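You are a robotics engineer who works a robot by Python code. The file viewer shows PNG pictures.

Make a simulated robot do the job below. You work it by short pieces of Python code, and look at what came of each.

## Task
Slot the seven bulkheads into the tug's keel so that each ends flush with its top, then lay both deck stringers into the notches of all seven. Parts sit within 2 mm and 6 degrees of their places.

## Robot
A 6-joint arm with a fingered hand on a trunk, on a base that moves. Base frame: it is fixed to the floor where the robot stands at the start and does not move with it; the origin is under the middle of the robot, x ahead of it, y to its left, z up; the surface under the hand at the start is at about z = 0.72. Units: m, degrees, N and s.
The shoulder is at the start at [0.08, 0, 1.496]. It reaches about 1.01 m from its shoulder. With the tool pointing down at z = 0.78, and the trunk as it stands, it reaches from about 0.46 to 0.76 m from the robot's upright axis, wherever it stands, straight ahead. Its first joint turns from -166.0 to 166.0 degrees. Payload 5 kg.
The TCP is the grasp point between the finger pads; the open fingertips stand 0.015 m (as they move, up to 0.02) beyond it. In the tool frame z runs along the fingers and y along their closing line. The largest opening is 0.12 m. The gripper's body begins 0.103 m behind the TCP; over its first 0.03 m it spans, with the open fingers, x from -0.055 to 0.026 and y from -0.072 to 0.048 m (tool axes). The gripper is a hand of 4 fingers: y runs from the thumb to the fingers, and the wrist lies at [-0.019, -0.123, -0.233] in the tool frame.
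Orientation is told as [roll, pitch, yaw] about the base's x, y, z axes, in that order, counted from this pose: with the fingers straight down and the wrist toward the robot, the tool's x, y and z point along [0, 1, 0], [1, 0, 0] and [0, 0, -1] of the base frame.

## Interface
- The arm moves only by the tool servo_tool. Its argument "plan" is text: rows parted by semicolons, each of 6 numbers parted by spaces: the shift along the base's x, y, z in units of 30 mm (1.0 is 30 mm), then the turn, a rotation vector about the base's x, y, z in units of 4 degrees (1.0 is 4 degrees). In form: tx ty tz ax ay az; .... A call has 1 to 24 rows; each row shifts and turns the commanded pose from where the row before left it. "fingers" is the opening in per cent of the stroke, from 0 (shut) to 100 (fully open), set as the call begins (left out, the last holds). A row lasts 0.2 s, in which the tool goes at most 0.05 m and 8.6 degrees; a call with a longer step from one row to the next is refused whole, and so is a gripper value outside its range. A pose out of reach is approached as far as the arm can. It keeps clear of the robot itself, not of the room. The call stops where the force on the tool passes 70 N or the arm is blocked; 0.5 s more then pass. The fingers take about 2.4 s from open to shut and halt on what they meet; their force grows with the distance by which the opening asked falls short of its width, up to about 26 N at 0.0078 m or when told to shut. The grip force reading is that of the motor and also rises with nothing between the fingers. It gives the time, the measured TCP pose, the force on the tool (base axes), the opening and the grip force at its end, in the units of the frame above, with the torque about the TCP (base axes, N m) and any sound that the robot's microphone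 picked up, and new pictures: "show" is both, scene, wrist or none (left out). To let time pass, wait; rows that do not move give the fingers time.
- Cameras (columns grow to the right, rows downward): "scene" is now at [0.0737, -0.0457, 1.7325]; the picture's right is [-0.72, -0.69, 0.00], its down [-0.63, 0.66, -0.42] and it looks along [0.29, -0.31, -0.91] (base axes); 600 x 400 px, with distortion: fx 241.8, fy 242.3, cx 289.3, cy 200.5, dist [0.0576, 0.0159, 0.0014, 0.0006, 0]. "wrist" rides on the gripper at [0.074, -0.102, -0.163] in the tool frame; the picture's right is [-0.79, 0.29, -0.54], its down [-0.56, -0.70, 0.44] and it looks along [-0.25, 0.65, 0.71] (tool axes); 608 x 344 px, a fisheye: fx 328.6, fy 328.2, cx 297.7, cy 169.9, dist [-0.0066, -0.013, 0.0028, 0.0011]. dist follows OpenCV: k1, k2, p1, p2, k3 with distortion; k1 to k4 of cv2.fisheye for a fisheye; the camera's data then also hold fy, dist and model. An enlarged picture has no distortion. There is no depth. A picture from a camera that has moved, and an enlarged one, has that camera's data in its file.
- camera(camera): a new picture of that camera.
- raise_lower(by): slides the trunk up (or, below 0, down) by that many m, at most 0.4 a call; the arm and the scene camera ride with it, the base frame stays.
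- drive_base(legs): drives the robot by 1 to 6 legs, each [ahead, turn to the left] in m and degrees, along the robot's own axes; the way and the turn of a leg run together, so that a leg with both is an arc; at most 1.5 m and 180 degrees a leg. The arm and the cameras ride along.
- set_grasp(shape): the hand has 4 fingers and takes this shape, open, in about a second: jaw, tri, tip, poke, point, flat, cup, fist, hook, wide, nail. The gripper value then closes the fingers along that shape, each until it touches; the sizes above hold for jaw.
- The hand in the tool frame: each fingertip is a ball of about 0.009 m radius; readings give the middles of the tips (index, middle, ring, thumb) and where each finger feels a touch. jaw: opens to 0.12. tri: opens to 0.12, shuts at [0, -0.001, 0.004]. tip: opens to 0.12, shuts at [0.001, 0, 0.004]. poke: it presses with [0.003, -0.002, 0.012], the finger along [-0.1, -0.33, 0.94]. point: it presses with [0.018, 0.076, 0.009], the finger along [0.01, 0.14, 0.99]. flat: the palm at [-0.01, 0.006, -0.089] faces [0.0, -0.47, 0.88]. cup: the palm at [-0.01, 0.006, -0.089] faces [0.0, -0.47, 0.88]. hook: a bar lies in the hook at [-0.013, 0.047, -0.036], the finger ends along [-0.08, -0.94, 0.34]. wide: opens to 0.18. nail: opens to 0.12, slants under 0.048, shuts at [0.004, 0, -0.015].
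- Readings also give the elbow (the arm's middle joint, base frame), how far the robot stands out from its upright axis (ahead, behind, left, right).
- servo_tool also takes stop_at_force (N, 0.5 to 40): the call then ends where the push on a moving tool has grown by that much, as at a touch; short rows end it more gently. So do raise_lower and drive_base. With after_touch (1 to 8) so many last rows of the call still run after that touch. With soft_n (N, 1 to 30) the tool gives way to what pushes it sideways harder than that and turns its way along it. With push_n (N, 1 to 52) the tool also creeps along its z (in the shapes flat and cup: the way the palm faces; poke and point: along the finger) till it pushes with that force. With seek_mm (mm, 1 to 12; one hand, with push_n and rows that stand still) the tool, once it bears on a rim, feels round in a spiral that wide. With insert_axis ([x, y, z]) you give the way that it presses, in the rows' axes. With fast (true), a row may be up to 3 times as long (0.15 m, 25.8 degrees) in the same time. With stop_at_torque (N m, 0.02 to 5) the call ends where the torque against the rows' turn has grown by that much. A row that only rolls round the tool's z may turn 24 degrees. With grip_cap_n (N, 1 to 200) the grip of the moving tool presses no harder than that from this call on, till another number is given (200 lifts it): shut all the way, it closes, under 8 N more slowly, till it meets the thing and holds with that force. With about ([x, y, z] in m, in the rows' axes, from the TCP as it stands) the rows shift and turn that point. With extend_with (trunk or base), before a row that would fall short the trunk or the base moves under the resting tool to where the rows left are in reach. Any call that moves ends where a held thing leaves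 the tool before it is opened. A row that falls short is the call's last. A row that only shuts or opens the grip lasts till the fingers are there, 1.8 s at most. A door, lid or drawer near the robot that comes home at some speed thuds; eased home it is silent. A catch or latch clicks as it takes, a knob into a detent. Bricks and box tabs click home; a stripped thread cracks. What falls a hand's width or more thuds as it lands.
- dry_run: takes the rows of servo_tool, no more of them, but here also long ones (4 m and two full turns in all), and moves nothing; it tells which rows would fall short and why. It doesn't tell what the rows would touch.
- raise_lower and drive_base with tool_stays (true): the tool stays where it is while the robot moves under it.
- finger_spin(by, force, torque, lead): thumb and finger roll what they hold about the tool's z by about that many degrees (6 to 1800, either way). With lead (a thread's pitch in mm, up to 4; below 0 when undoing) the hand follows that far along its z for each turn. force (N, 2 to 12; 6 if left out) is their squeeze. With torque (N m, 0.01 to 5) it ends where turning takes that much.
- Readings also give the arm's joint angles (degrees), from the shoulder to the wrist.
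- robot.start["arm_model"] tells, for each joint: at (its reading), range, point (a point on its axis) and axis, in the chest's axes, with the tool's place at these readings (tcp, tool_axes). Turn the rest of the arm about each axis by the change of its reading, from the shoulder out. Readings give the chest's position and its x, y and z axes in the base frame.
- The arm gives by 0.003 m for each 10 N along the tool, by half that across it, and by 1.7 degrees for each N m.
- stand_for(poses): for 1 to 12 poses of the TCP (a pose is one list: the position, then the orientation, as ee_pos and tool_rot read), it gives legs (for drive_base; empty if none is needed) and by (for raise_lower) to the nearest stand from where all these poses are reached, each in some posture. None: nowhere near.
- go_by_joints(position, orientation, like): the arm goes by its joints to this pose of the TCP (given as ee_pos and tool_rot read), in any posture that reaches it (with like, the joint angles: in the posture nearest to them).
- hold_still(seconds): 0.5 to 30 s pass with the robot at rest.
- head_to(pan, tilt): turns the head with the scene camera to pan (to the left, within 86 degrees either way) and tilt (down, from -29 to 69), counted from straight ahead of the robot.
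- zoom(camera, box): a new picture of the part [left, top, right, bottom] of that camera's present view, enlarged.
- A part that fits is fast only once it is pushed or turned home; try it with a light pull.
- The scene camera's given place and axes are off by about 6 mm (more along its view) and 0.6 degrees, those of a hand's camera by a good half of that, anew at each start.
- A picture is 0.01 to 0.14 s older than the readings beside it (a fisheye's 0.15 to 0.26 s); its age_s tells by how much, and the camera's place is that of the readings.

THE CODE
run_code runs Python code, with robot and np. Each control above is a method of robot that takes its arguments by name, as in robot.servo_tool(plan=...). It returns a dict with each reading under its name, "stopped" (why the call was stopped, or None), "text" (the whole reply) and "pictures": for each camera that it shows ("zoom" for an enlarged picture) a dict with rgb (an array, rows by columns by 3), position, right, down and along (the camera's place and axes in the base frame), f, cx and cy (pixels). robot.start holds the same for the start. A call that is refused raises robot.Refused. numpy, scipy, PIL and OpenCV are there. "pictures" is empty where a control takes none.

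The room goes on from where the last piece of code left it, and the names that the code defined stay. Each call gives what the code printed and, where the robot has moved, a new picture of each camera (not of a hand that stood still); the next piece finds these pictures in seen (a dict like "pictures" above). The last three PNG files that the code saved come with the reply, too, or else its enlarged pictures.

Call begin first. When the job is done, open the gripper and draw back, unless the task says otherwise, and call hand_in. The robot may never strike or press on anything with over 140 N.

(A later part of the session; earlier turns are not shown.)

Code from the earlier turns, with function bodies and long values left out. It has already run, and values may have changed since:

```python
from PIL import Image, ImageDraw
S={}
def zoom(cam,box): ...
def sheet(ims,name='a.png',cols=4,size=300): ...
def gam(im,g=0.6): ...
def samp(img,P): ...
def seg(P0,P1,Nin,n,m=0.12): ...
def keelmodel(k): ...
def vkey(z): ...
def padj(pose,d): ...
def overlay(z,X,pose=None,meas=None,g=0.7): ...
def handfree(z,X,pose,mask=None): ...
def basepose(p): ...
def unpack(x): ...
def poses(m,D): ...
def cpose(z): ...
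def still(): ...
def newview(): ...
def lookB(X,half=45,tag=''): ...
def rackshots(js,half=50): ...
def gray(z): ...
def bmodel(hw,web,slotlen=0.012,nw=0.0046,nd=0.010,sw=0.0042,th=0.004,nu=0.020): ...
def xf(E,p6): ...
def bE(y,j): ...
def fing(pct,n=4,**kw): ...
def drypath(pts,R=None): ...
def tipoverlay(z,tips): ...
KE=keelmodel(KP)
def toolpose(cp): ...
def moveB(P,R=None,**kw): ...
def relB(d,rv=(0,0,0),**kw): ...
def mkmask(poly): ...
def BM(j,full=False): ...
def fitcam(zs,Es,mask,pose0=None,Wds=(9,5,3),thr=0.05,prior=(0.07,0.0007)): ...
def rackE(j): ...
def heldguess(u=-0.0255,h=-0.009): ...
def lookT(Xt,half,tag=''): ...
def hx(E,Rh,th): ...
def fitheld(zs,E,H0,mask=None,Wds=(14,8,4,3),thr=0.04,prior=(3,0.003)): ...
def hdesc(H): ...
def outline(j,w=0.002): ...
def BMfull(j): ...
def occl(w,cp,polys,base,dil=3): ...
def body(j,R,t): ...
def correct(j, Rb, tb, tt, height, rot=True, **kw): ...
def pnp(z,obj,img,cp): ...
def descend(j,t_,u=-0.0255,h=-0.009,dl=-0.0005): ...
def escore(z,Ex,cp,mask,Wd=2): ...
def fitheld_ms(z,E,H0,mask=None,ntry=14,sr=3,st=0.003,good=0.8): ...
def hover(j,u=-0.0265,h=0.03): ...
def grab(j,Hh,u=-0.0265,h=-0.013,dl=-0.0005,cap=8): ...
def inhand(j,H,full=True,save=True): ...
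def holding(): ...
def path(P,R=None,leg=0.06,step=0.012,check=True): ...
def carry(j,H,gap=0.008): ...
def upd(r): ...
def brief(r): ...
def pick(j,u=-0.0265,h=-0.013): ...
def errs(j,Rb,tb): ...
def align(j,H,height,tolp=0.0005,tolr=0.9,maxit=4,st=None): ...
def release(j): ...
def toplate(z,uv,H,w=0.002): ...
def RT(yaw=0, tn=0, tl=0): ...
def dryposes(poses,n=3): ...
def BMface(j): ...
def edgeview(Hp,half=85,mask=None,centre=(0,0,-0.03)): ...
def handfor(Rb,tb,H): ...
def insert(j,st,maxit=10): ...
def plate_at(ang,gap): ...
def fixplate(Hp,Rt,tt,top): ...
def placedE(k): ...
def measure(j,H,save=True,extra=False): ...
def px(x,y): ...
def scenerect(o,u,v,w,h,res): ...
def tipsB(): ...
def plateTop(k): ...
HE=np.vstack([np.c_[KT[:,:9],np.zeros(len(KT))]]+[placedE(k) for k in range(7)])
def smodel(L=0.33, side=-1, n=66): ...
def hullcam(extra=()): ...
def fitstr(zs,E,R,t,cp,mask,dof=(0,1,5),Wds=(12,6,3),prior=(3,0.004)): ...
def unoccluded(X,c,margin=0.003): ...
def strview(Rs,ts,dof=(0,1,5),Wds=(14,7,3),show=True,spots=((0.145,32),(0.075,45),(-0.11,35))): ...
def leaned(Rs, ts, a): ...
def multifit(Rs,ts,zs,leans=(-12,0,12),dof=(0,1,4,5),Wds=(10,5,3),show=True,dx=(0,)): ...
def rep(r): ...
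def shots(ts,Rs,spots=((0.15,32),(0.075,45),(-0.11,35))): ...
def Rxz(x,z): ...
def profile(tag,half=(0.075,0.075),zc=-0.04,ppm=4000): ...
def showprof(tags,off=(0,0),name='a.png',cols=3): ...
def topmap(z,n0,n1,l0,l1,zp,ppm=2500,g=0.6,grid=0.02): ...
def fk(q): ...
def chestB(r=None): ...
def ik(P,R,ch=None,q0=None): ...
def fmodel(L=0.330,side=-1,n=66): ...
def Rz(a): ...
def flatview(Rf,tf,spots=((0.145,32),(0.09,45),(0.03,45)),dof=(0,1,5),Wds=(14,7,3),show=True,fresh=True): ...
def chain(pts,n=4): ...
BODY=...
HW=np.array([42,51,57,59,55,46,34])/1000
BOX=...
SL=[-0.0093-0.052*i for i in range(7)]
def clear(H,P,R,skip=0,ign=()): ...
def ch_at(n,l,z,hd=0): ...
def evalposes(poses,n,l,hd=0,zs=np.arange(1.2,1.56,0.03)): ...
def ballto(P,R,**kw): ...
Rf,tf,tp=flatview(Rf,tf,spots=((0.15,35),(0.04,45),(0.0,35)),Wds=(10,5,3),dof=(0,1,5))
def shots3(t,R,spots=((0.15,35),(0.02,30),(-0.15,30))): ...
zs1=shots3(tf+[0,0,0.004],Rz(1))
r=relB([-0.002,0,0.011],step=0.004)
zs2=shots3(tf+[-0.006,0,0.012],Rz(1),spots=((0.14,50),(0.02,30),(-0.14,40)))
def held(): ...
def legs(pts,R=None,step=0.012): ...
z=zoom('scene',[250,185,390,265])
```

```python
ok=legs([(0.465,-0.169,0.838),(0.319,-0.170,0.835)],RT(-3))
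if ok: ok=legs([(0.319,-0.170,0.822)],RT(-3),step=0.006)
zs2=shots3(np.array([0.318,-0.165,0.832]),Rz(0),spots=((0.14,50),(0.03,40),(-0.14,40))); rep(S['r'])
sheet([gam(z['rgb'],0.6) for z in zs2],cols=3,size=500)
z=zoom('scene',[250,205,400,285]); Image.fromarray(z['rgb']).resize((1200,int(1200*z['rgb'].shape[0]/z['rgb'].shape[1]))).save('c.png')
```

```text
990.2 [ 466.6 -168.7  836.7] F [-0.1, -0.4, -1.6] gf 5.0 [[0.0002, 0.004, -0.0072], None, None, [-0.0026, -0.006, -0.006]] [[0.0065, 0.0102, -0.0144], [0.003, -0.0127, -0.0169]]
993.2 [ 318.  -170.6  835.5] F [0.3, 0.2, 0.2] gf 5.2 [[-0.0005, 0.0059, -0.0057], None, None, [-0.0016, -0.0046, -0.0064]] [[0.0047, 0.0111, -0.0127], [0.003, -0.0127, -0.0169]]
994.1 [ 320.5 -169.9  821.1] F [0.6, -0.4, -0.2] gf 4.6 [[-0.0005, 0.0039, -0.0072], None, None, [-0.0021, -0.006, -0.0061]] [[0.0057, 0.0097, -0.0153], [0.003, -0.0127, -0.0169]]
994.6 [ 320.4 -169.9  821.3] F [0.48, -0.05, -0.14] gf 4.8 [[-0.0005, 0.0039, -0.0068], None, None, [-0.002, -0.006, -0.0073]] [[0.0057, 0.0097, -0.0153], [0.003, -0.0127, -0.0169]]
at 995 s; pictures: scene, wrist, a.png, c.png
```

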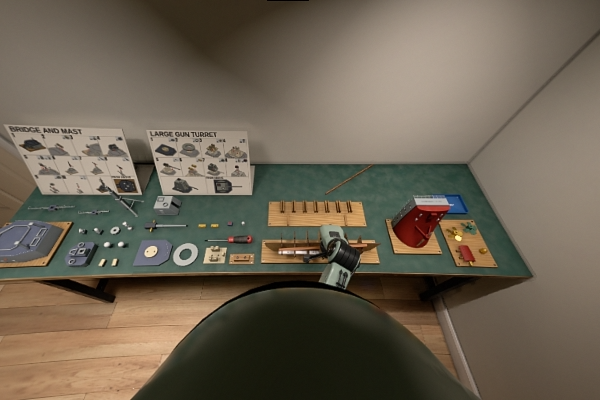

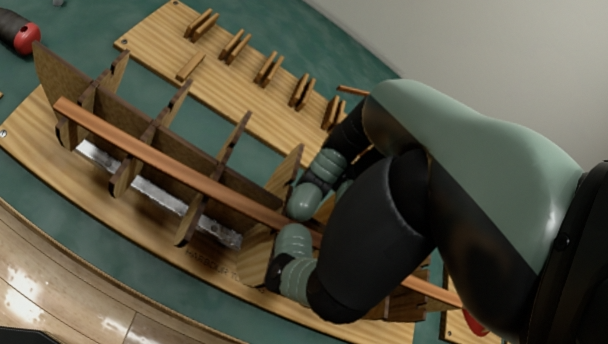

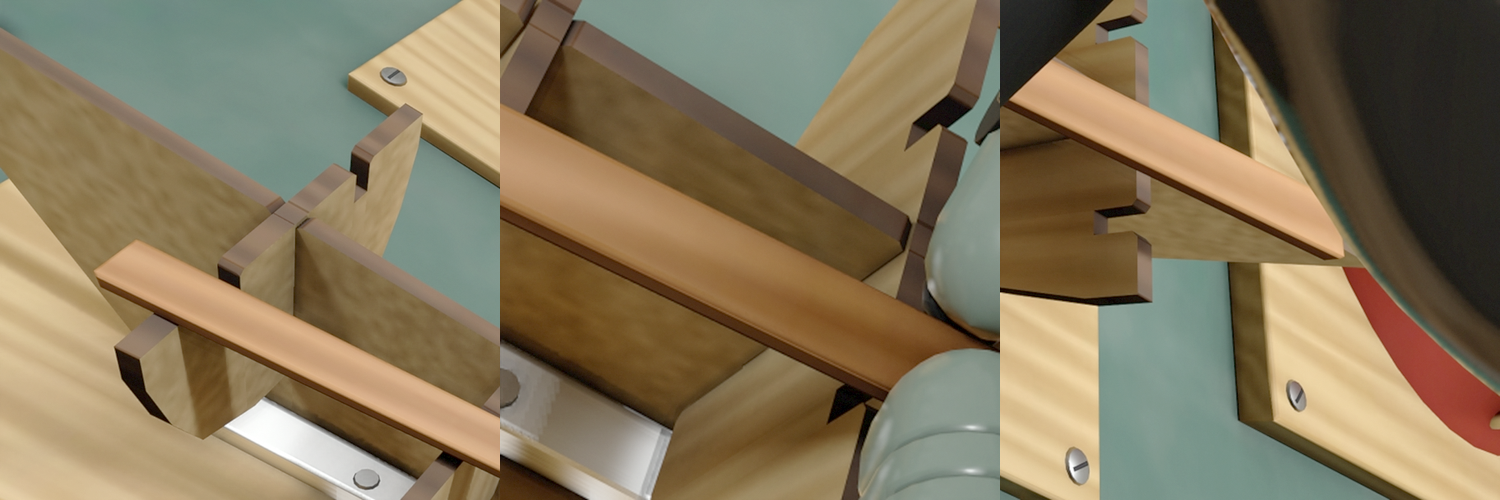

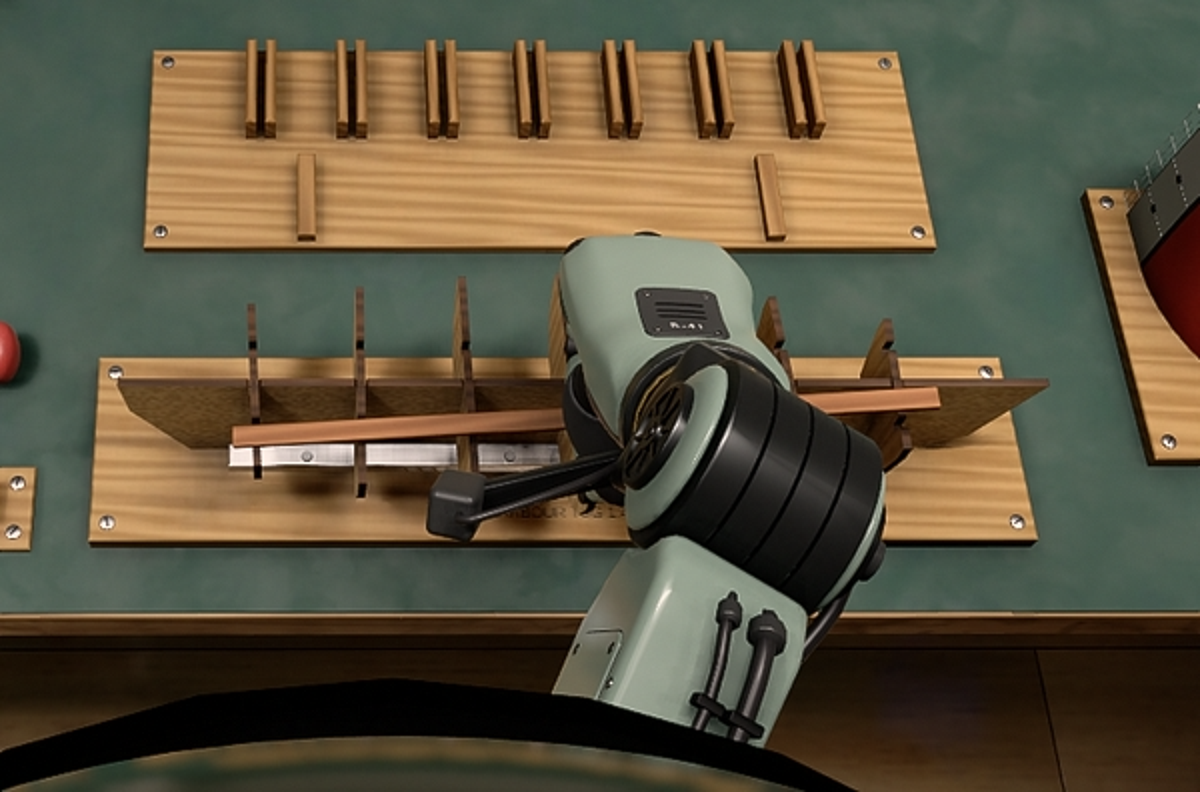

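```python
r=relB([0,0,-0.012],(4,0,-0.5),step=0.003,astep=1); rep(r)
zs2=shots3(np.array([0.318,-0.165,0.818]),Rz(0),spots=((0.14,50),(0.03,40),(-0.14,40))); rep(S['r'])
sheet([gam(z['rgb'],0.6) for z in zs2],cols=3,size=500)
z=zoom('scene',[250,205,400,285]); Image.fromarray(z['rgb']).resize((1200,int(1200*z['rgb'].shape[0]/z['rgb'].shape[1]))).save('c.png')
```

```text
996.0 [ 319.6 -169.9  809.8] F [0.8, 0.1, -0.6] gf 5.3 [[-0.0005, 0.0045, -0.0071], None, None, [-0.0026, -0.0056, -0.0067]] [[0.0057, 0.0097, -0.0153], [0.003, -0.0127, -0.0169]]
996.5 [ 319.7 -169.9  810. ] F [-0.03, -0.08, -0.19] gf 5.4 [[0.0005, 0.0042, -0.0073], None, None, [-0.0023, -0.0061, -0.0066]] [[0.0057, 0.0097, -0.0153], [0.003, -0.0127, -0.0169]]
at 996 s; pictures: scene, wrist, a.png, c.png
```

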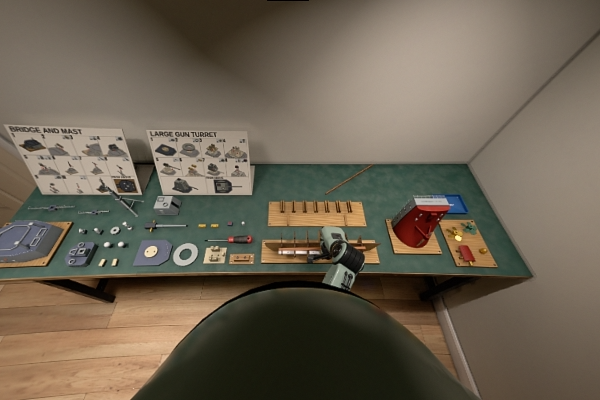

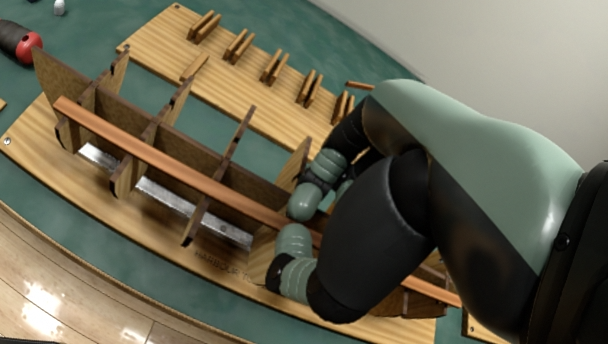

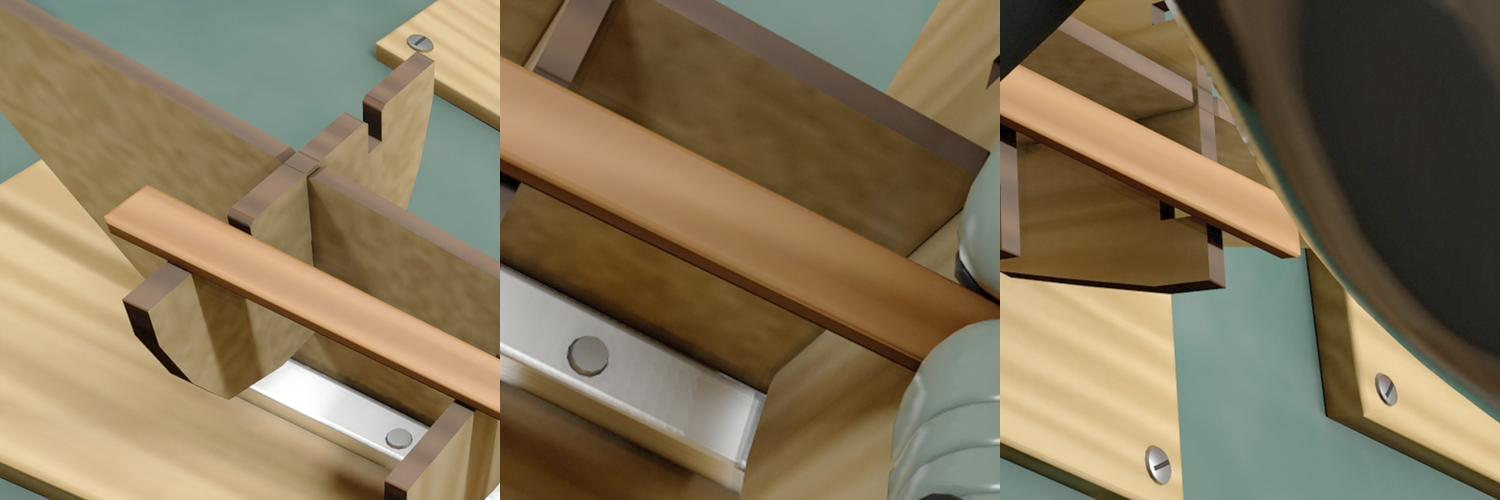

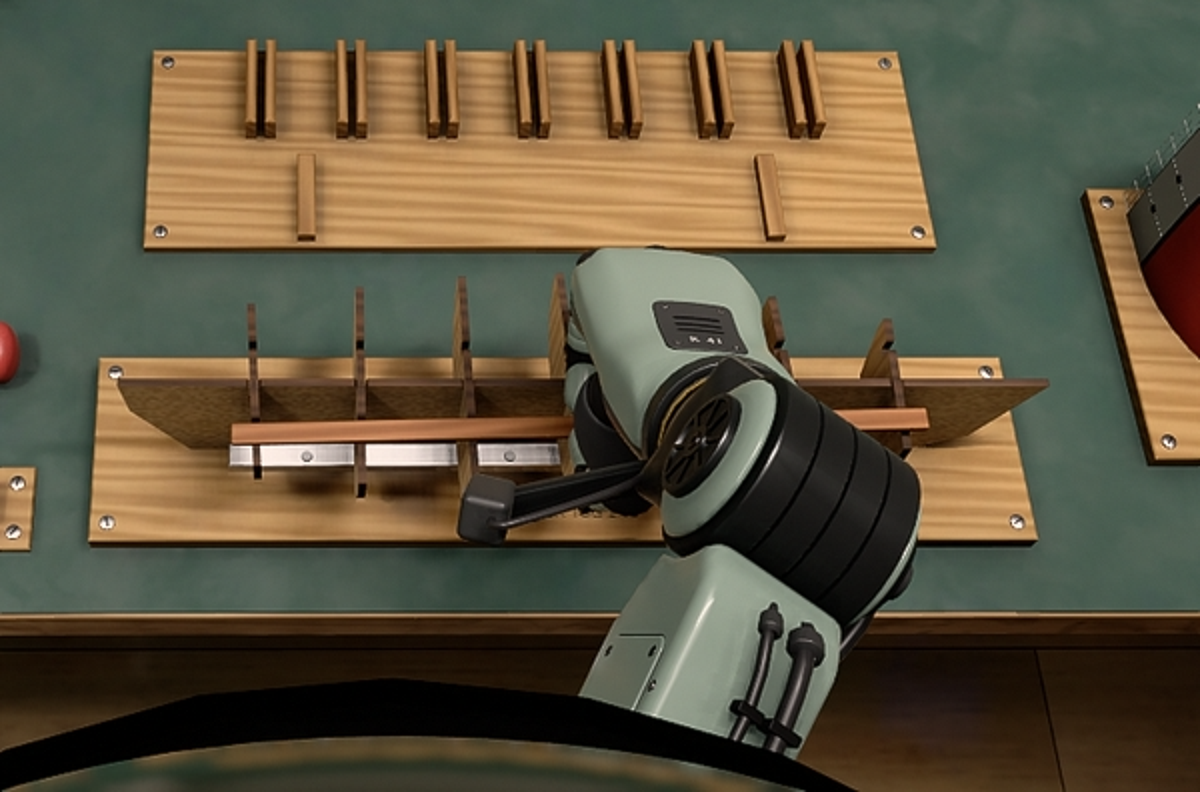

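```python
r=relB([0,0,-0.0035],(0.8,0,-0.5),step=0.001,astep=1,stop_at_force=2); rep(r)
r=fing(9,n=6); rep(r)
r=relB([0,0,0.012],step=0.004); rep(r)
r=relB([0,0,0.03],(-4.8,0,3),step=0.01); rep(r)
Rf=Rz(0.3); tf=np.array([0.319,-0.1653,0.815])
def unocc_all(X,c): return np.ones(len(X),bool)
_uo=unoccluded; unoccluded=unocc_all
Rf,tf,tp=flatview(Rf,tf,spots=((0.14,40),(0.05,45),(-0.14,40)),Wds=(20,10,5,3))
print('ends',(tf+Rf[:,1]*0.165).round(4),(tf-Rf[:,1]*0.165).round(4))
```

```text
997.5 [ 320.2 -169.8  807.4] F [-0.5, -0.2, -0.6] gf 4.9 [[-0.0002, 0.0039, -0.0067], None, None, [-0.0016, -0.0058, -0.0069]] [[0.0057, 0.0097, -0.0153], [0.003, -0.0127, -0.0169]]
999.4 [ 320.3 -169.7  807.4] F [-0.09, -0.09, 0.03] gf 0.1 None [[0.0053, 0.016, -0.0157], [0.0025, -0.0158, -0.0157]]
1000.3 [ 320.4 -169.6  818.5] F [-0.1, -0.6, -0.4] gf 0.0 None [[0.0053, 0.016, -0.0157], [0.0025, -0.0158, -0.0157]]
1001.3 [ 319.7 -168.6  848. ] F [-0.2, 0.6, 0.1] gf 0.1 None [[0.0053, 0.016, -0.0157], [0.0025, -0.0158, -0.0157]]
1001.8 (54, 0.78) tf [ 318.6 -163.3  815. ] roll,pitch,yaw [ 0.   0.  -0.4] tips [[16.5, 0.2, 49.0], [-15.3, -2.4, 49.1]] F [-0.15, -0.07, -0.02] touch None
ends [0.3197 0.0017 0.815 ] [ 0.3174 -0.3283  0.815 ]
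at 1002 s; pictures: scene, wrist, a.png
```

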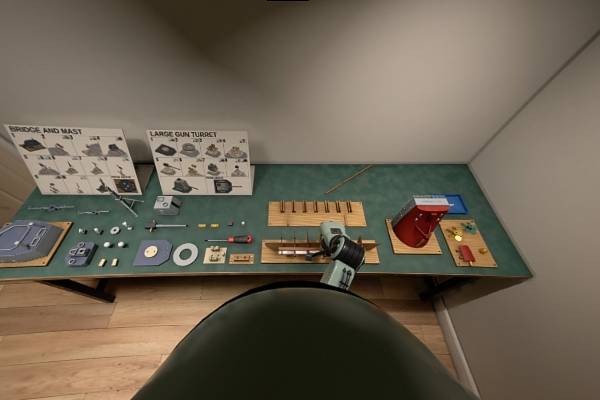

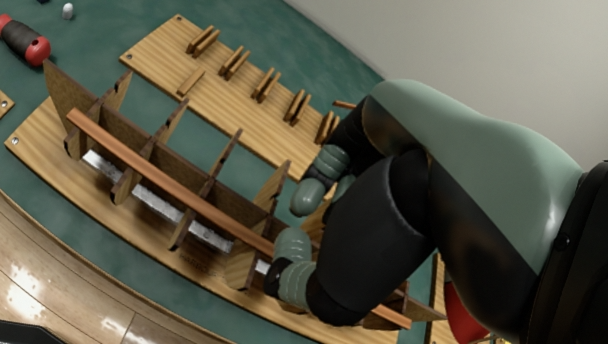

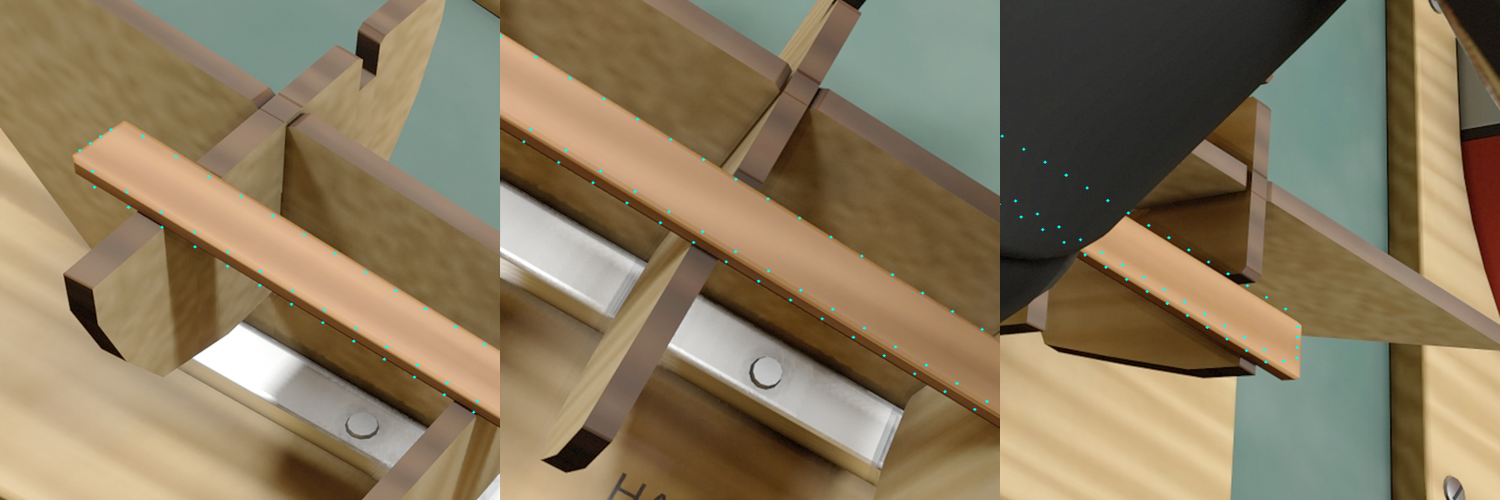

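```python
def tri_model(o=0.0):
    # o: extra half-opening in mm beyond 4 %
    return np.array(chain([(10.2,11.6+o,5,9.5),(10,28+o*1.1,-12,10),(11,38+o*0.9,-43,11.5),(12,38,-99,13)])+chain([(-10.6,11.4+o,4,9.5),(-11,35+o*1.1,-5,10),(-12,50+o*0.8,-38,11),(-12,38,-99,13)])
      +chain([(-33,-8,-65,9),(-34,-3,-42,10),(-35,36,-40,11),(-40,36,-99,13)])+chain([(-0.5,-13.3-o,3,10),(1,-28-o*0.8,-20,11.5),(3,-42-o*0.6,-60,14),(2,-36,-105,19)])+BODY)/1000
BOX['bench']=(0.235,0.9,-1,1,0.66,0.7204)
for th in (55,62,68):
    R=RT(0,0,-th); c=np.array([0.3175,-0.1393,0.8145])
    for o in (0,5):
        H=tri_model(o); cc=clear(H,c-R@np.array([0,-0.001,0.004]),R); print(th,o,round(cc[0]*1000,1),cc[1:],end=' | ')
    print()
poses=[((0.315,-0.139,0.817),RT(0,0,-62)),((0.26,-0.139,0.84),RT(0,0,-62)),((0.32,-0.139,0.822),RT(0,0,-35)),((0.3236,-0.139,0.822),RT(0,0,-8))]
for n in (-0.25,-0.30,-0.35,-0.40):
    print(n,evalposes(poses,n,-0.035,0,zs=np.arange(1.05,1.5,0.03)))
```

```text
55 0 8.9 ('b2', 0) | 55 5 11.5 ('b2', 39) | 
62 0 9.5 ('b3', 12) | 62 5 11.0 ('b2', 39) | 
68 0 10.0 ('b3', 12) | 68 5 10.7 ('b2', 39) | 
-0.25 (34, np.float64(1.35), [[29, -14, 0, 89, 128, -38, -130], [37, -22, 0, 98, 120, -43, -121], [26, -14, 0, 110, 46, -35, -49], [20, -1, 0, 113, 15, -70, -20]])
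-0.3 (37, np.float64(1.32), [[24, -10, 0, 90, 127, -31, -127], [30, -17, 0, 100, 118, -34, -117], [22, -7, 0, 109, 36, -37, -38], [18, 7, 0, 109, 13, -73, -16]])
-0.35 (40, np.float64(1.29), [[21, -4, 0, 90, 122, -25, -121], [25, -12, 0, 101, 112, -27, -110], [19, 0, 0, 106, 30, -39, -30], [16, 15, 0, 104, 11, -75, -14]])
-0.4 (39, np.float64(1.26), [[18, 2, 0, 89, 116, -20, -114], [21, -6, 0, 101, 102, -22, -100], [17, 8, 0, 103, 25, -42, -24], [14, 22, 0, 98, 10, -76, -13]])
at 1002 s; pictures: none, as the robot has not moved
```

```python
r=moveB((0.40,-0.14,0.92),RT(0),step=0.02,astep=4)
r=upd(robot.set_grasp(shape='tri')); r=fing(12,n=12,grip_cap_n=6); rep(r)
r=upd(robot.drive_base(legs=[[-0.15,0]])); print(brief(r),r['robot x, y, heading'],chestB()[0])
r=moveB((0.27,-0.139,0.90),RT(0,0,-30),step=0.02,astep=4); print(brief(r),r['joint angles'])
r=upd(robot.raise_lower(by=-0.125,tool_stays=True)); print(brief(r),r['chest position'],r['joint angles'])
print(dryposes([((0.26,-0.139,0.85),RT(0,0,-62)),((0.315,-0.139,0.817),RT(0,0,-62)),((0.32,-0.139,0.822),RT(0,0,-35)),((0.3236,-0.139,0.822),RT(0,0,-8))],n=5))
newview(); Image.fromarray(S['w']['rgb']).resize((1216,688)).save('b.png')
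```

```text
1009.1 [ 401.7 -142.2  921.9] F [-0.15, -0.04, -0.09] gf 0.1 None [[0.0121, 0.0163, 0.0048], [0.0003, -0.0173, 0.0041]]
t=1011.0 B=[ 248.3 -140.4  920.7] rot=[-0.1, -0.4, -10.2] F=[-0.7, 1.4, -0.1] M=[0.01, -0.03, 0.02] w=0.0135 gf=0.0 [-0.3091, 0.0207, -10.4] [-0.3097 -0.0331  1.4496]
t=1012.9 B=[ 270.6 -139.7  900.4] rot=[0.1, -29.7, -9.7] F=[-0.5, -1.2, -0.3] M=[0.01, -0.01, -0.01] w=0.0135 gf=0.0 [24.0, -10.7, 0.0, 107.2, 38.5, -38.4, -42.1]
t=1015.2 B=[ 271.2 -140.   900.6] rot=[0.1, -29.8, -9.8] F=[0.0, -0.1, -0.7] M=[-0.01, 0.0, -0.01] w=0.0135 gf=0.1 [-0.3085, 0.0203, 1.3248] [23.9, -7.4, 0.0, 125.3, 27.4, -56.4, -26.1]
would fall short: row 4, 5 (row 4: the arm would meet the robot's body; short by 0.009 m and 6.0 degrees; another posture of the arm reaches the last pose; with extend_with the robot looks for a place from which the rows are in reach)
at 1016 s; pictures: scene, wrist, b.png
```

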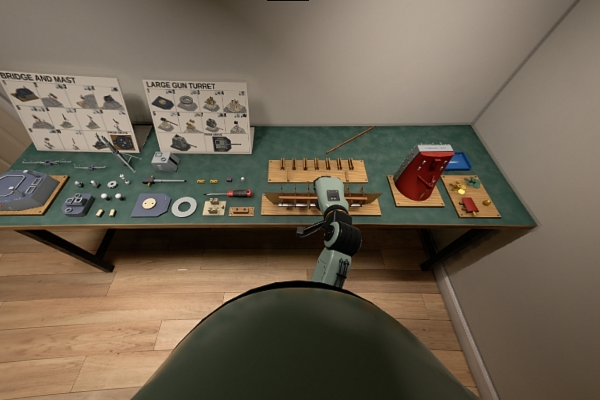

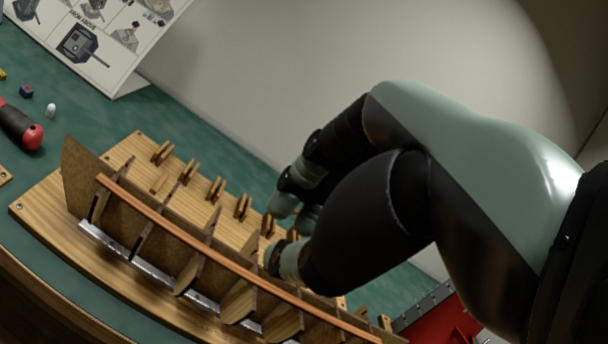

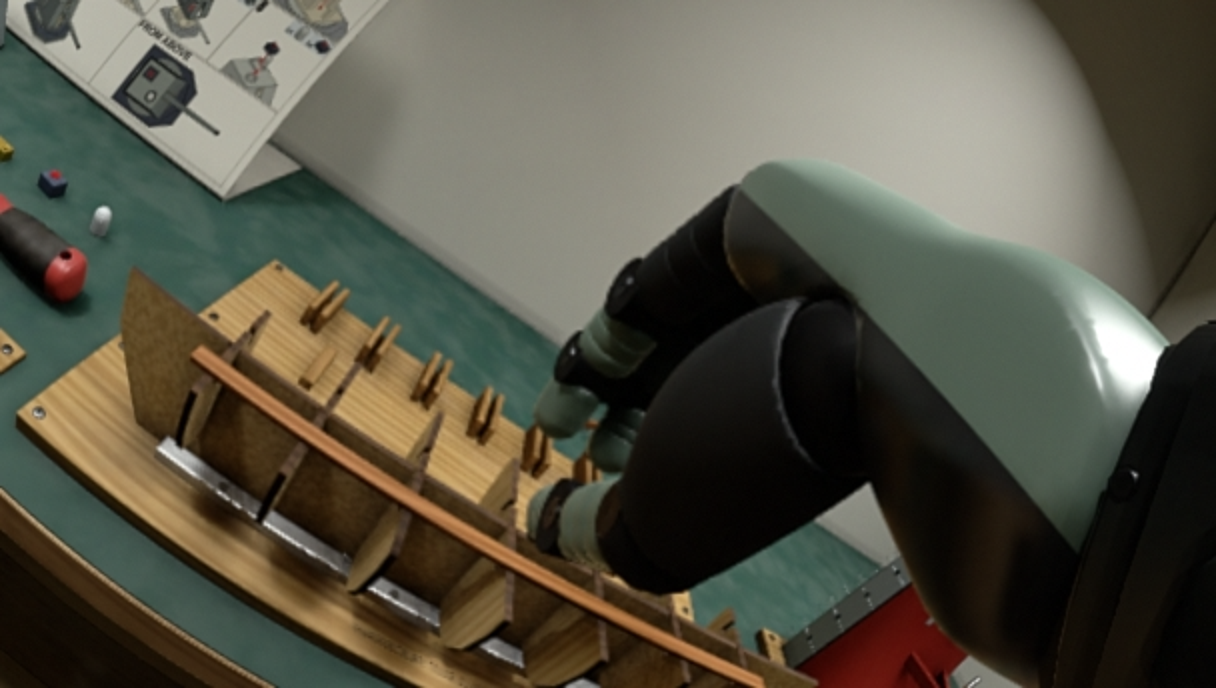

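```python
r=upd(robot.drive_base(legs=[[-0.05,0]],tool_stays=True)); print(brief(r),r['robot x, y, heading'],chestB()[0])
r=upd(robot.raise_lower(by=-0.03,tool_stays=True)); print(brief(r),r['chest position'],r['joint angles'])
print(dryposes([((0.27,-0.139,0.84),RT(0,0,-62)),((0.315,-0.139,0.817),RT(0,0,-62)),((0.32,-0.139,0.822),RT(0,0,-35)),((0.3236,-0.139,0.822),RT(0,0,-8))],n=5))
print(HE.shape,KE.shape,KE[:,:3].min(0),KE[:,:3].max(0))
```

```text
t=1017.3 B=[ 271.2 -138.9  900.4] rot=[0.2, -29.8, -9.6] F=[0.2, -0.4, -0.5] M=[-0.02, -0.02, 0.01] w=0.0135 gf=0.0 [-0.3609, 0.0313, -10.6] [-0.3589 -0.0332  1.3259]
t=1018.4 B=[ 273.4 -138.5  900.3] rot=[0.1, -29.8, -9.6] F=[-0.2, 0.1, 0.2] M=[0.01, 0.0, 0.0] w=0.0135 gf=0.0 [-0.3581, 0.0288, 1.2981] [20.6, 0.7, 0.0, 121.8, 22.9, -59.4, -20.8]
every row is in reach
(300, 10) (293, 10) [ 0.3416 -0.3671  0.7661] [0.3456 0.0365 0.8111]
at 1018 s; pictures: scene, wrist
```

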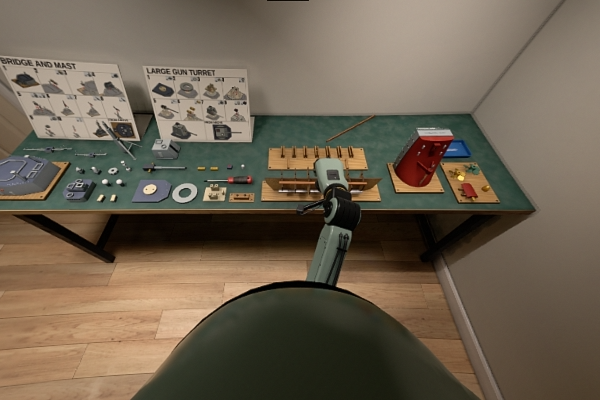

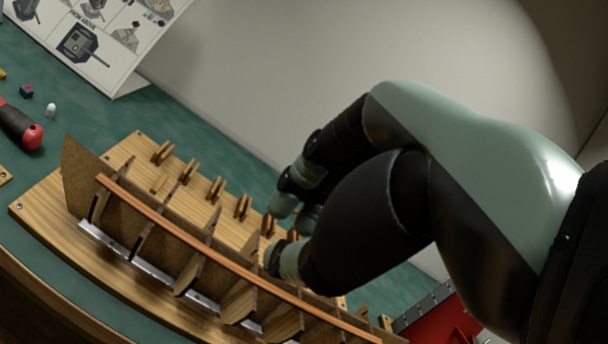

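```python
Rt=RT(0,0,-62)
r=moveB((0.265,-0.139,0.86),Rt,step=0.012,astep=3); print(brief(r),r['joint angles'],r['elbow'])
r=fing(17,n=4)
r=moveB((0.268,-0.139,0.835),Rt,step=0.008,stop_at_force=4); rep(r)
newview()
def hullwire():
    X=[]
    def ln(a,b,n): X.extend(np.linspace(a,b,n))
    for s in (-0.002,0.002): ln((0.3436+s,0.065,0.811),(0.3436+s,-0.395,0.811),93)
    for i in range(7):
        for dl in (-0.002,0.002):
            l=SL[i]+dl; ln((0.3436-HW[i],l,0.811),(0.3436-HW[i],l,0.811),1); ln((0.3436+HW[i],l,0.811),(0.3436+HW[i],l,0.811),1)
            for c in (0.3236,0.3636):
                for s in (-1,1):
                    X.append((c+s*0.00335,l,0.811)); X.append((c+s*0.00235,l,0.801))
    return np.array(X)
HWIRE=hullwire()
zs=[lookB((0.325,l,0.808),h) for l,h in ((-0.02,35),(-0.11,45),(-0.29,40))]
cp=cpose(S['w'])
sheet([overlay(z,np.vstack([HWIRE,hx(fmodel(),Rf,tf)[:,:3]]),cp,g=0.55) for z in zs],cols=3,size=600)
Image.fromarray(S['w']['rgb']).resize((1216,688)).save('b.png')
```

```text
t=1021.1 B=[ 262.4 -139.3  859.4] rot=[0.0, -61.7, -9.6] F=[0.6, 0.2, 0.9] M=[0.0, 0.06, 0.01] w=0.0135 gf=0.0 [23.9, -10.5, 0.0, 102.1, 107.1, -25.6, -104.9] [-0.308, 0.034, 0.8912]
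1023.6 [ 268.  -139.9  834.9] F [-0.2, -0.2, 0.4] gf 0.0 None [[0.0107, 0.0194, 0.0059], [-0.0007, -0.021, 0.0049]]
at 1024 s; pictures: scene, wrist, a.png, b.png
```

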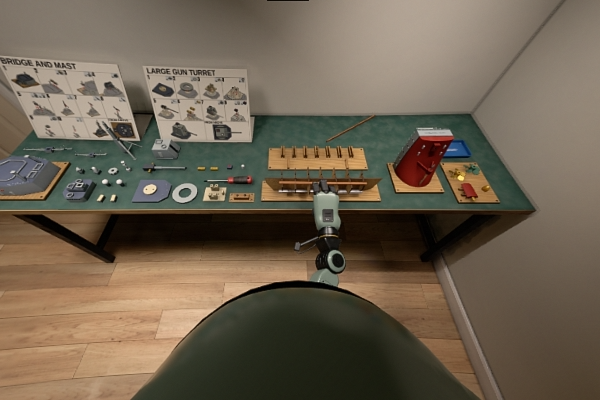

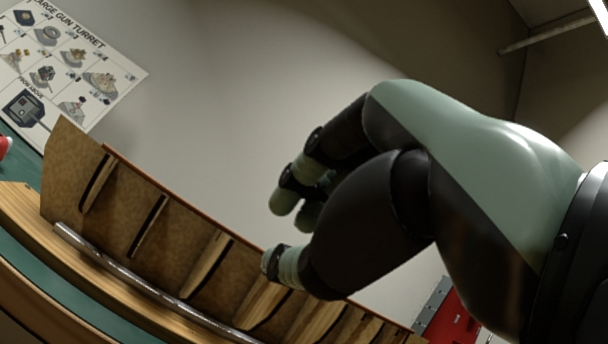

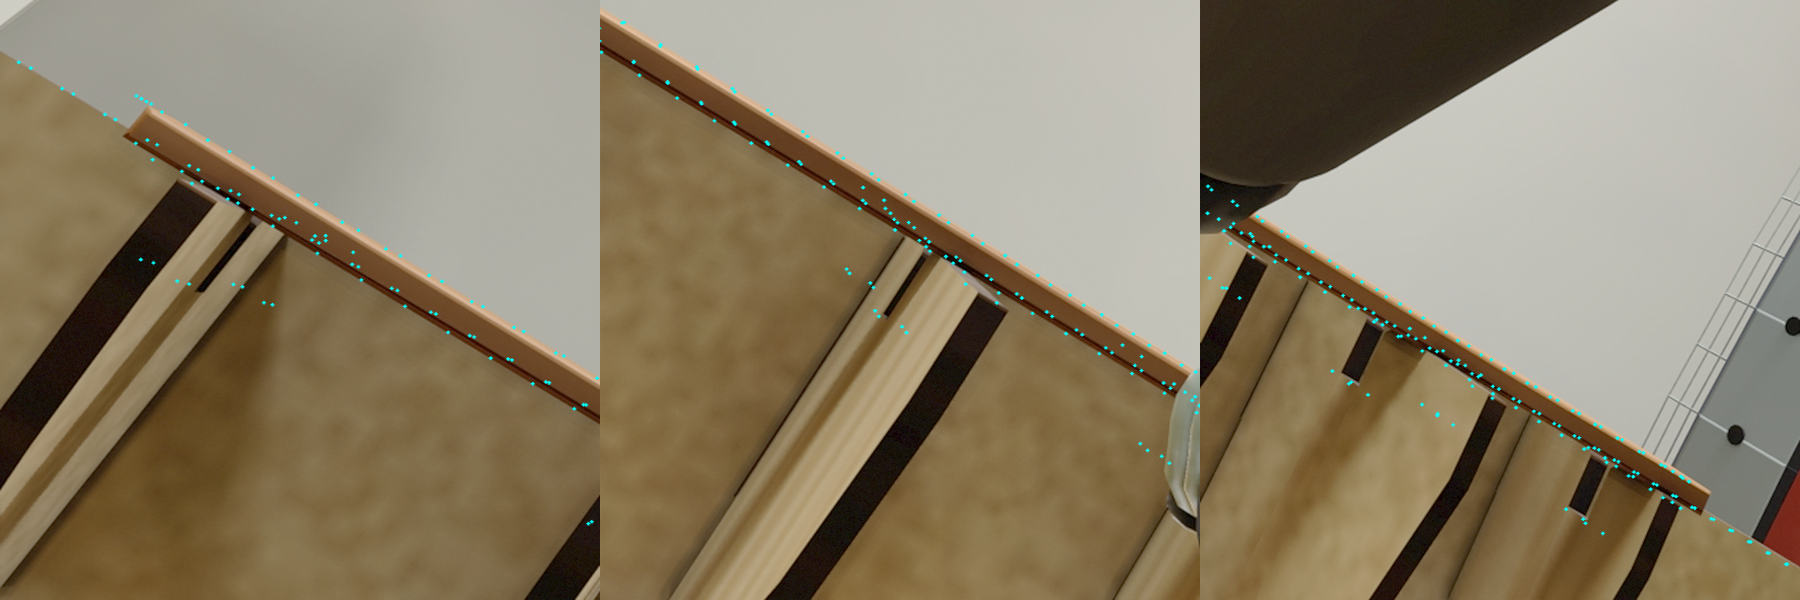

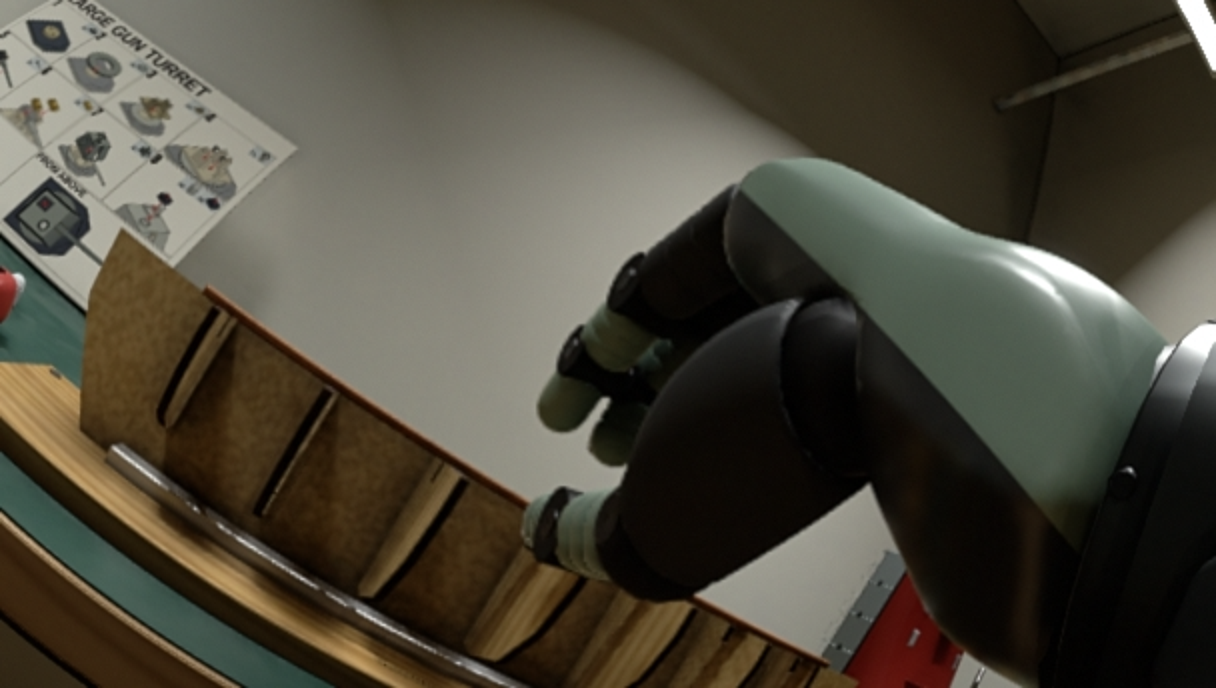

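```python
mid=np.array([0,-0.001,0.0042])
Rt=Rz(-0.9)@RT(0,0,-62)
Cg=np.array([0.3186,-0.1393,0.8152]); Pg=Cg-Rt@mid; print(Pg)
r=moveB(Pg+[-0.045,0,0],Rt,step=0.006,stop_at_force=3); rep(r)
r=moveB(Pg+[-0.018,0,0],Rt,step=0.005,stop_at_force=3); rep(r)
newview(); print((tipsB()*1000).round(1))
zs=[lookB((0.32,l,0.81),h) for l,h in ((-0.02,35),(-0.135,55),(-0.29,40))]
sheet([overlay(z,np.vstack([HWIRE,hx(fmodel(),Rf,tf)[:,:3]]),cpose(S['w']),g=0.55) for z in zs],cols=3,size=600)
z=zoom('scene',[255,150,385,220]); Image.fromarray(z['rgb']).resize((1200,int(1200*z['rgb'].shape[0]/z['rgb'].shape[1]))).save('c.png')
```

```text
[ 0.3154 -0.1392  0.8181]
1025.3 [ 270.9 -138.9  818.8] F [0.8, 0.5, 0.1] gf 0.0 None [[0.0107, 0.0194, 0.0059], [-0.0007, -0.021, 0.0049]]
1026.9 [ 297.7 -137.6  816.6] F [-0.4, 0.2, -0.1] gf 0.0 None [[0.0107, 0.0194, 0.0059], [-0.0007, -0.021, 0.0049]]
[[ 310.8 -127.   831.4]
 [ 310.2 -148.6  831.6]
 [ 233.  -169.4  841.5]
 [ 290.5 -137.9  796.2]]
at 1027 s; pictures: scene, wrist, a.png, c.png
```

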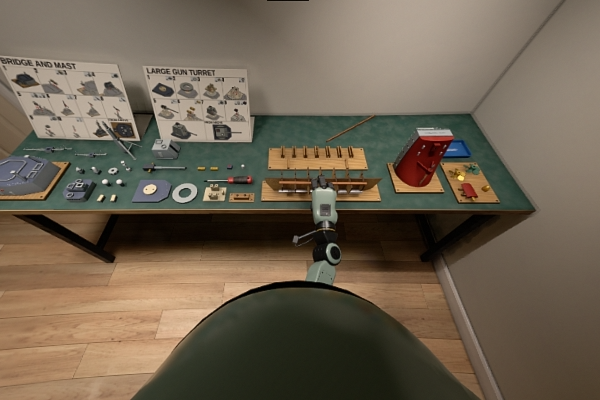

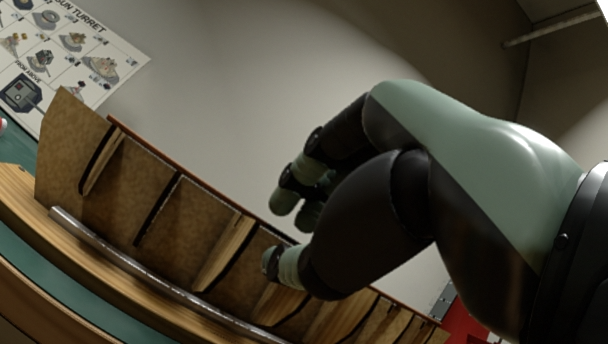

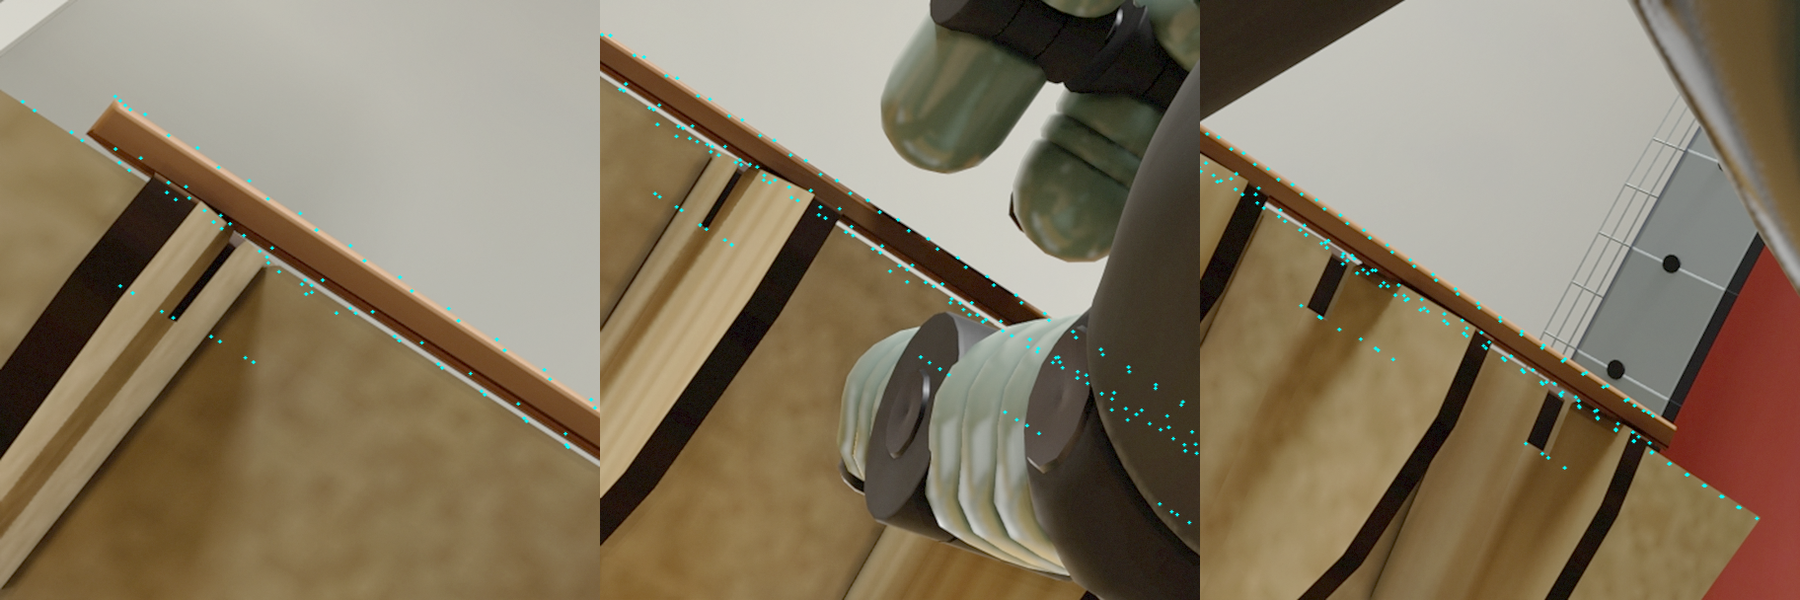

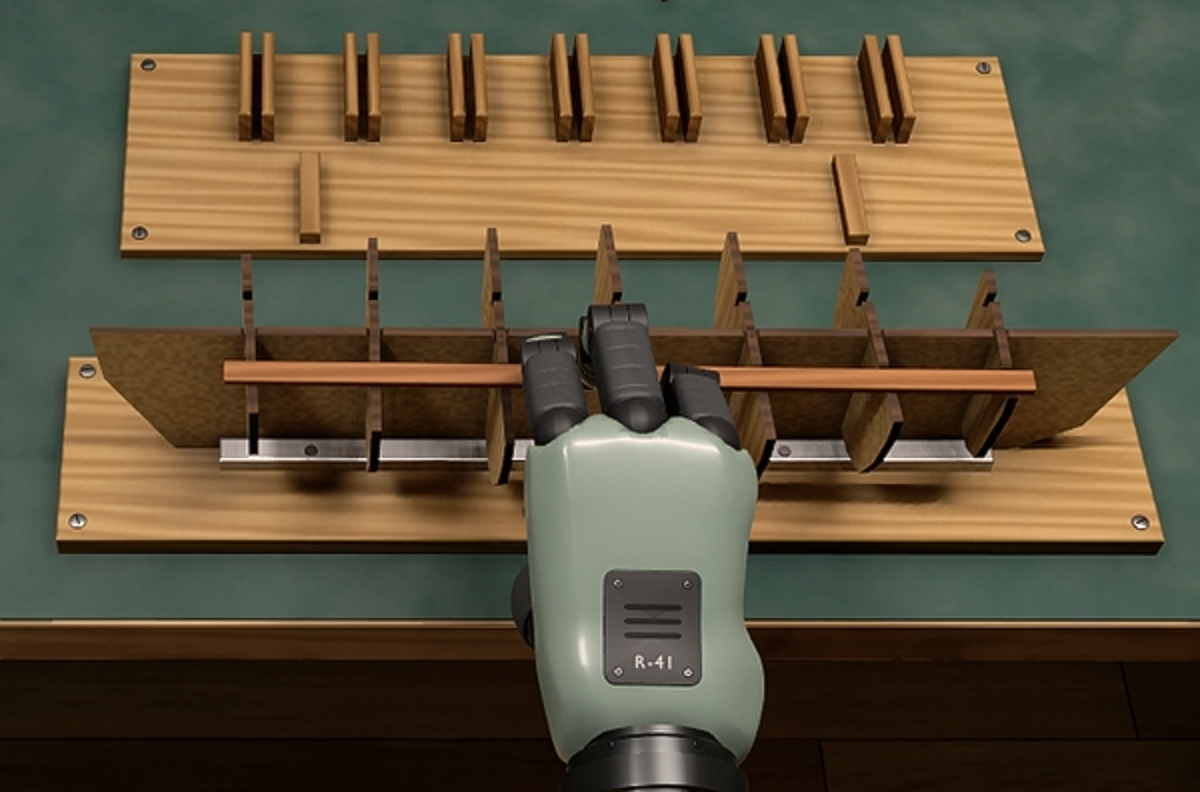

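```python
def pinchB():
    t=tipsB(); return (t[0]+t[1])/4+t[3]/2
r=relB(Cg-pinchB(),step=0.004,stop_at_force=3); rep(r)
newview(); print((pinchB()*1000).round(1))
d=Cg-pinchB()
if np.abs(d[[0,2]]).max()>0.0008: r=relB(d,step=0.002); newview(); print((pinchB()*1000).round(1))
ims=[]
def side(h=30):
    return [gam(lookB((0.319,l,0.814),hh)['rgb'],0.55) for l,hh in ((-0.015,25),(-0.125,40),(-0.31,28))]
r=fing(9,n=4,grip_cap_n=4); newview(); rep(S['r']); print((tipsB()*1000).round(1)[[0,1,3]]); ims+=side()
r=fing(5,n=4); newview(); rep(S['r']); print((tipsB()*1000).round(1)[[0,1,3]]); ims+=side()
sheet(ims,cols=3,size=500)
```

```text
1028.9 [ 316.7 -139.7  819.8] F [0.3, -0.3, 0.7] gf 0.1 None [[0.0107, 0.0194, 0.0059], [-0.0007, -0.021, 0.0049]]
[ 320.2 -139.8  816. ]
[ 317.9 -138.9  814.5]
1032.9 [ 315.5 -139.4  817. ] F [-0.12, -0.19, -0.27] gf 0.1 None [[0.011, 0.0138, 0.0048], [0.0003, -0.0149, 0.0036]]
[[ 324.6 -127.7  827.6]
 [ 324.6 -149.   827.4]
 [ 309.7 -138.   802.9]]
1035.0 [ 315.5 -139.5  817. ] F [-0.11, 0.01, -0.4] gf 0.1 None [[0.0105, 0.0121, 0.0037], [0.0002, -0.0127, 0.0034]]
[[ 322.8 -128.2  826.7]
 [ 323.  -149.9  825.5]
 [ 310.5 -138.2  804.9]]
at 1035 s; pictures: scene, wrist, a.png
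```

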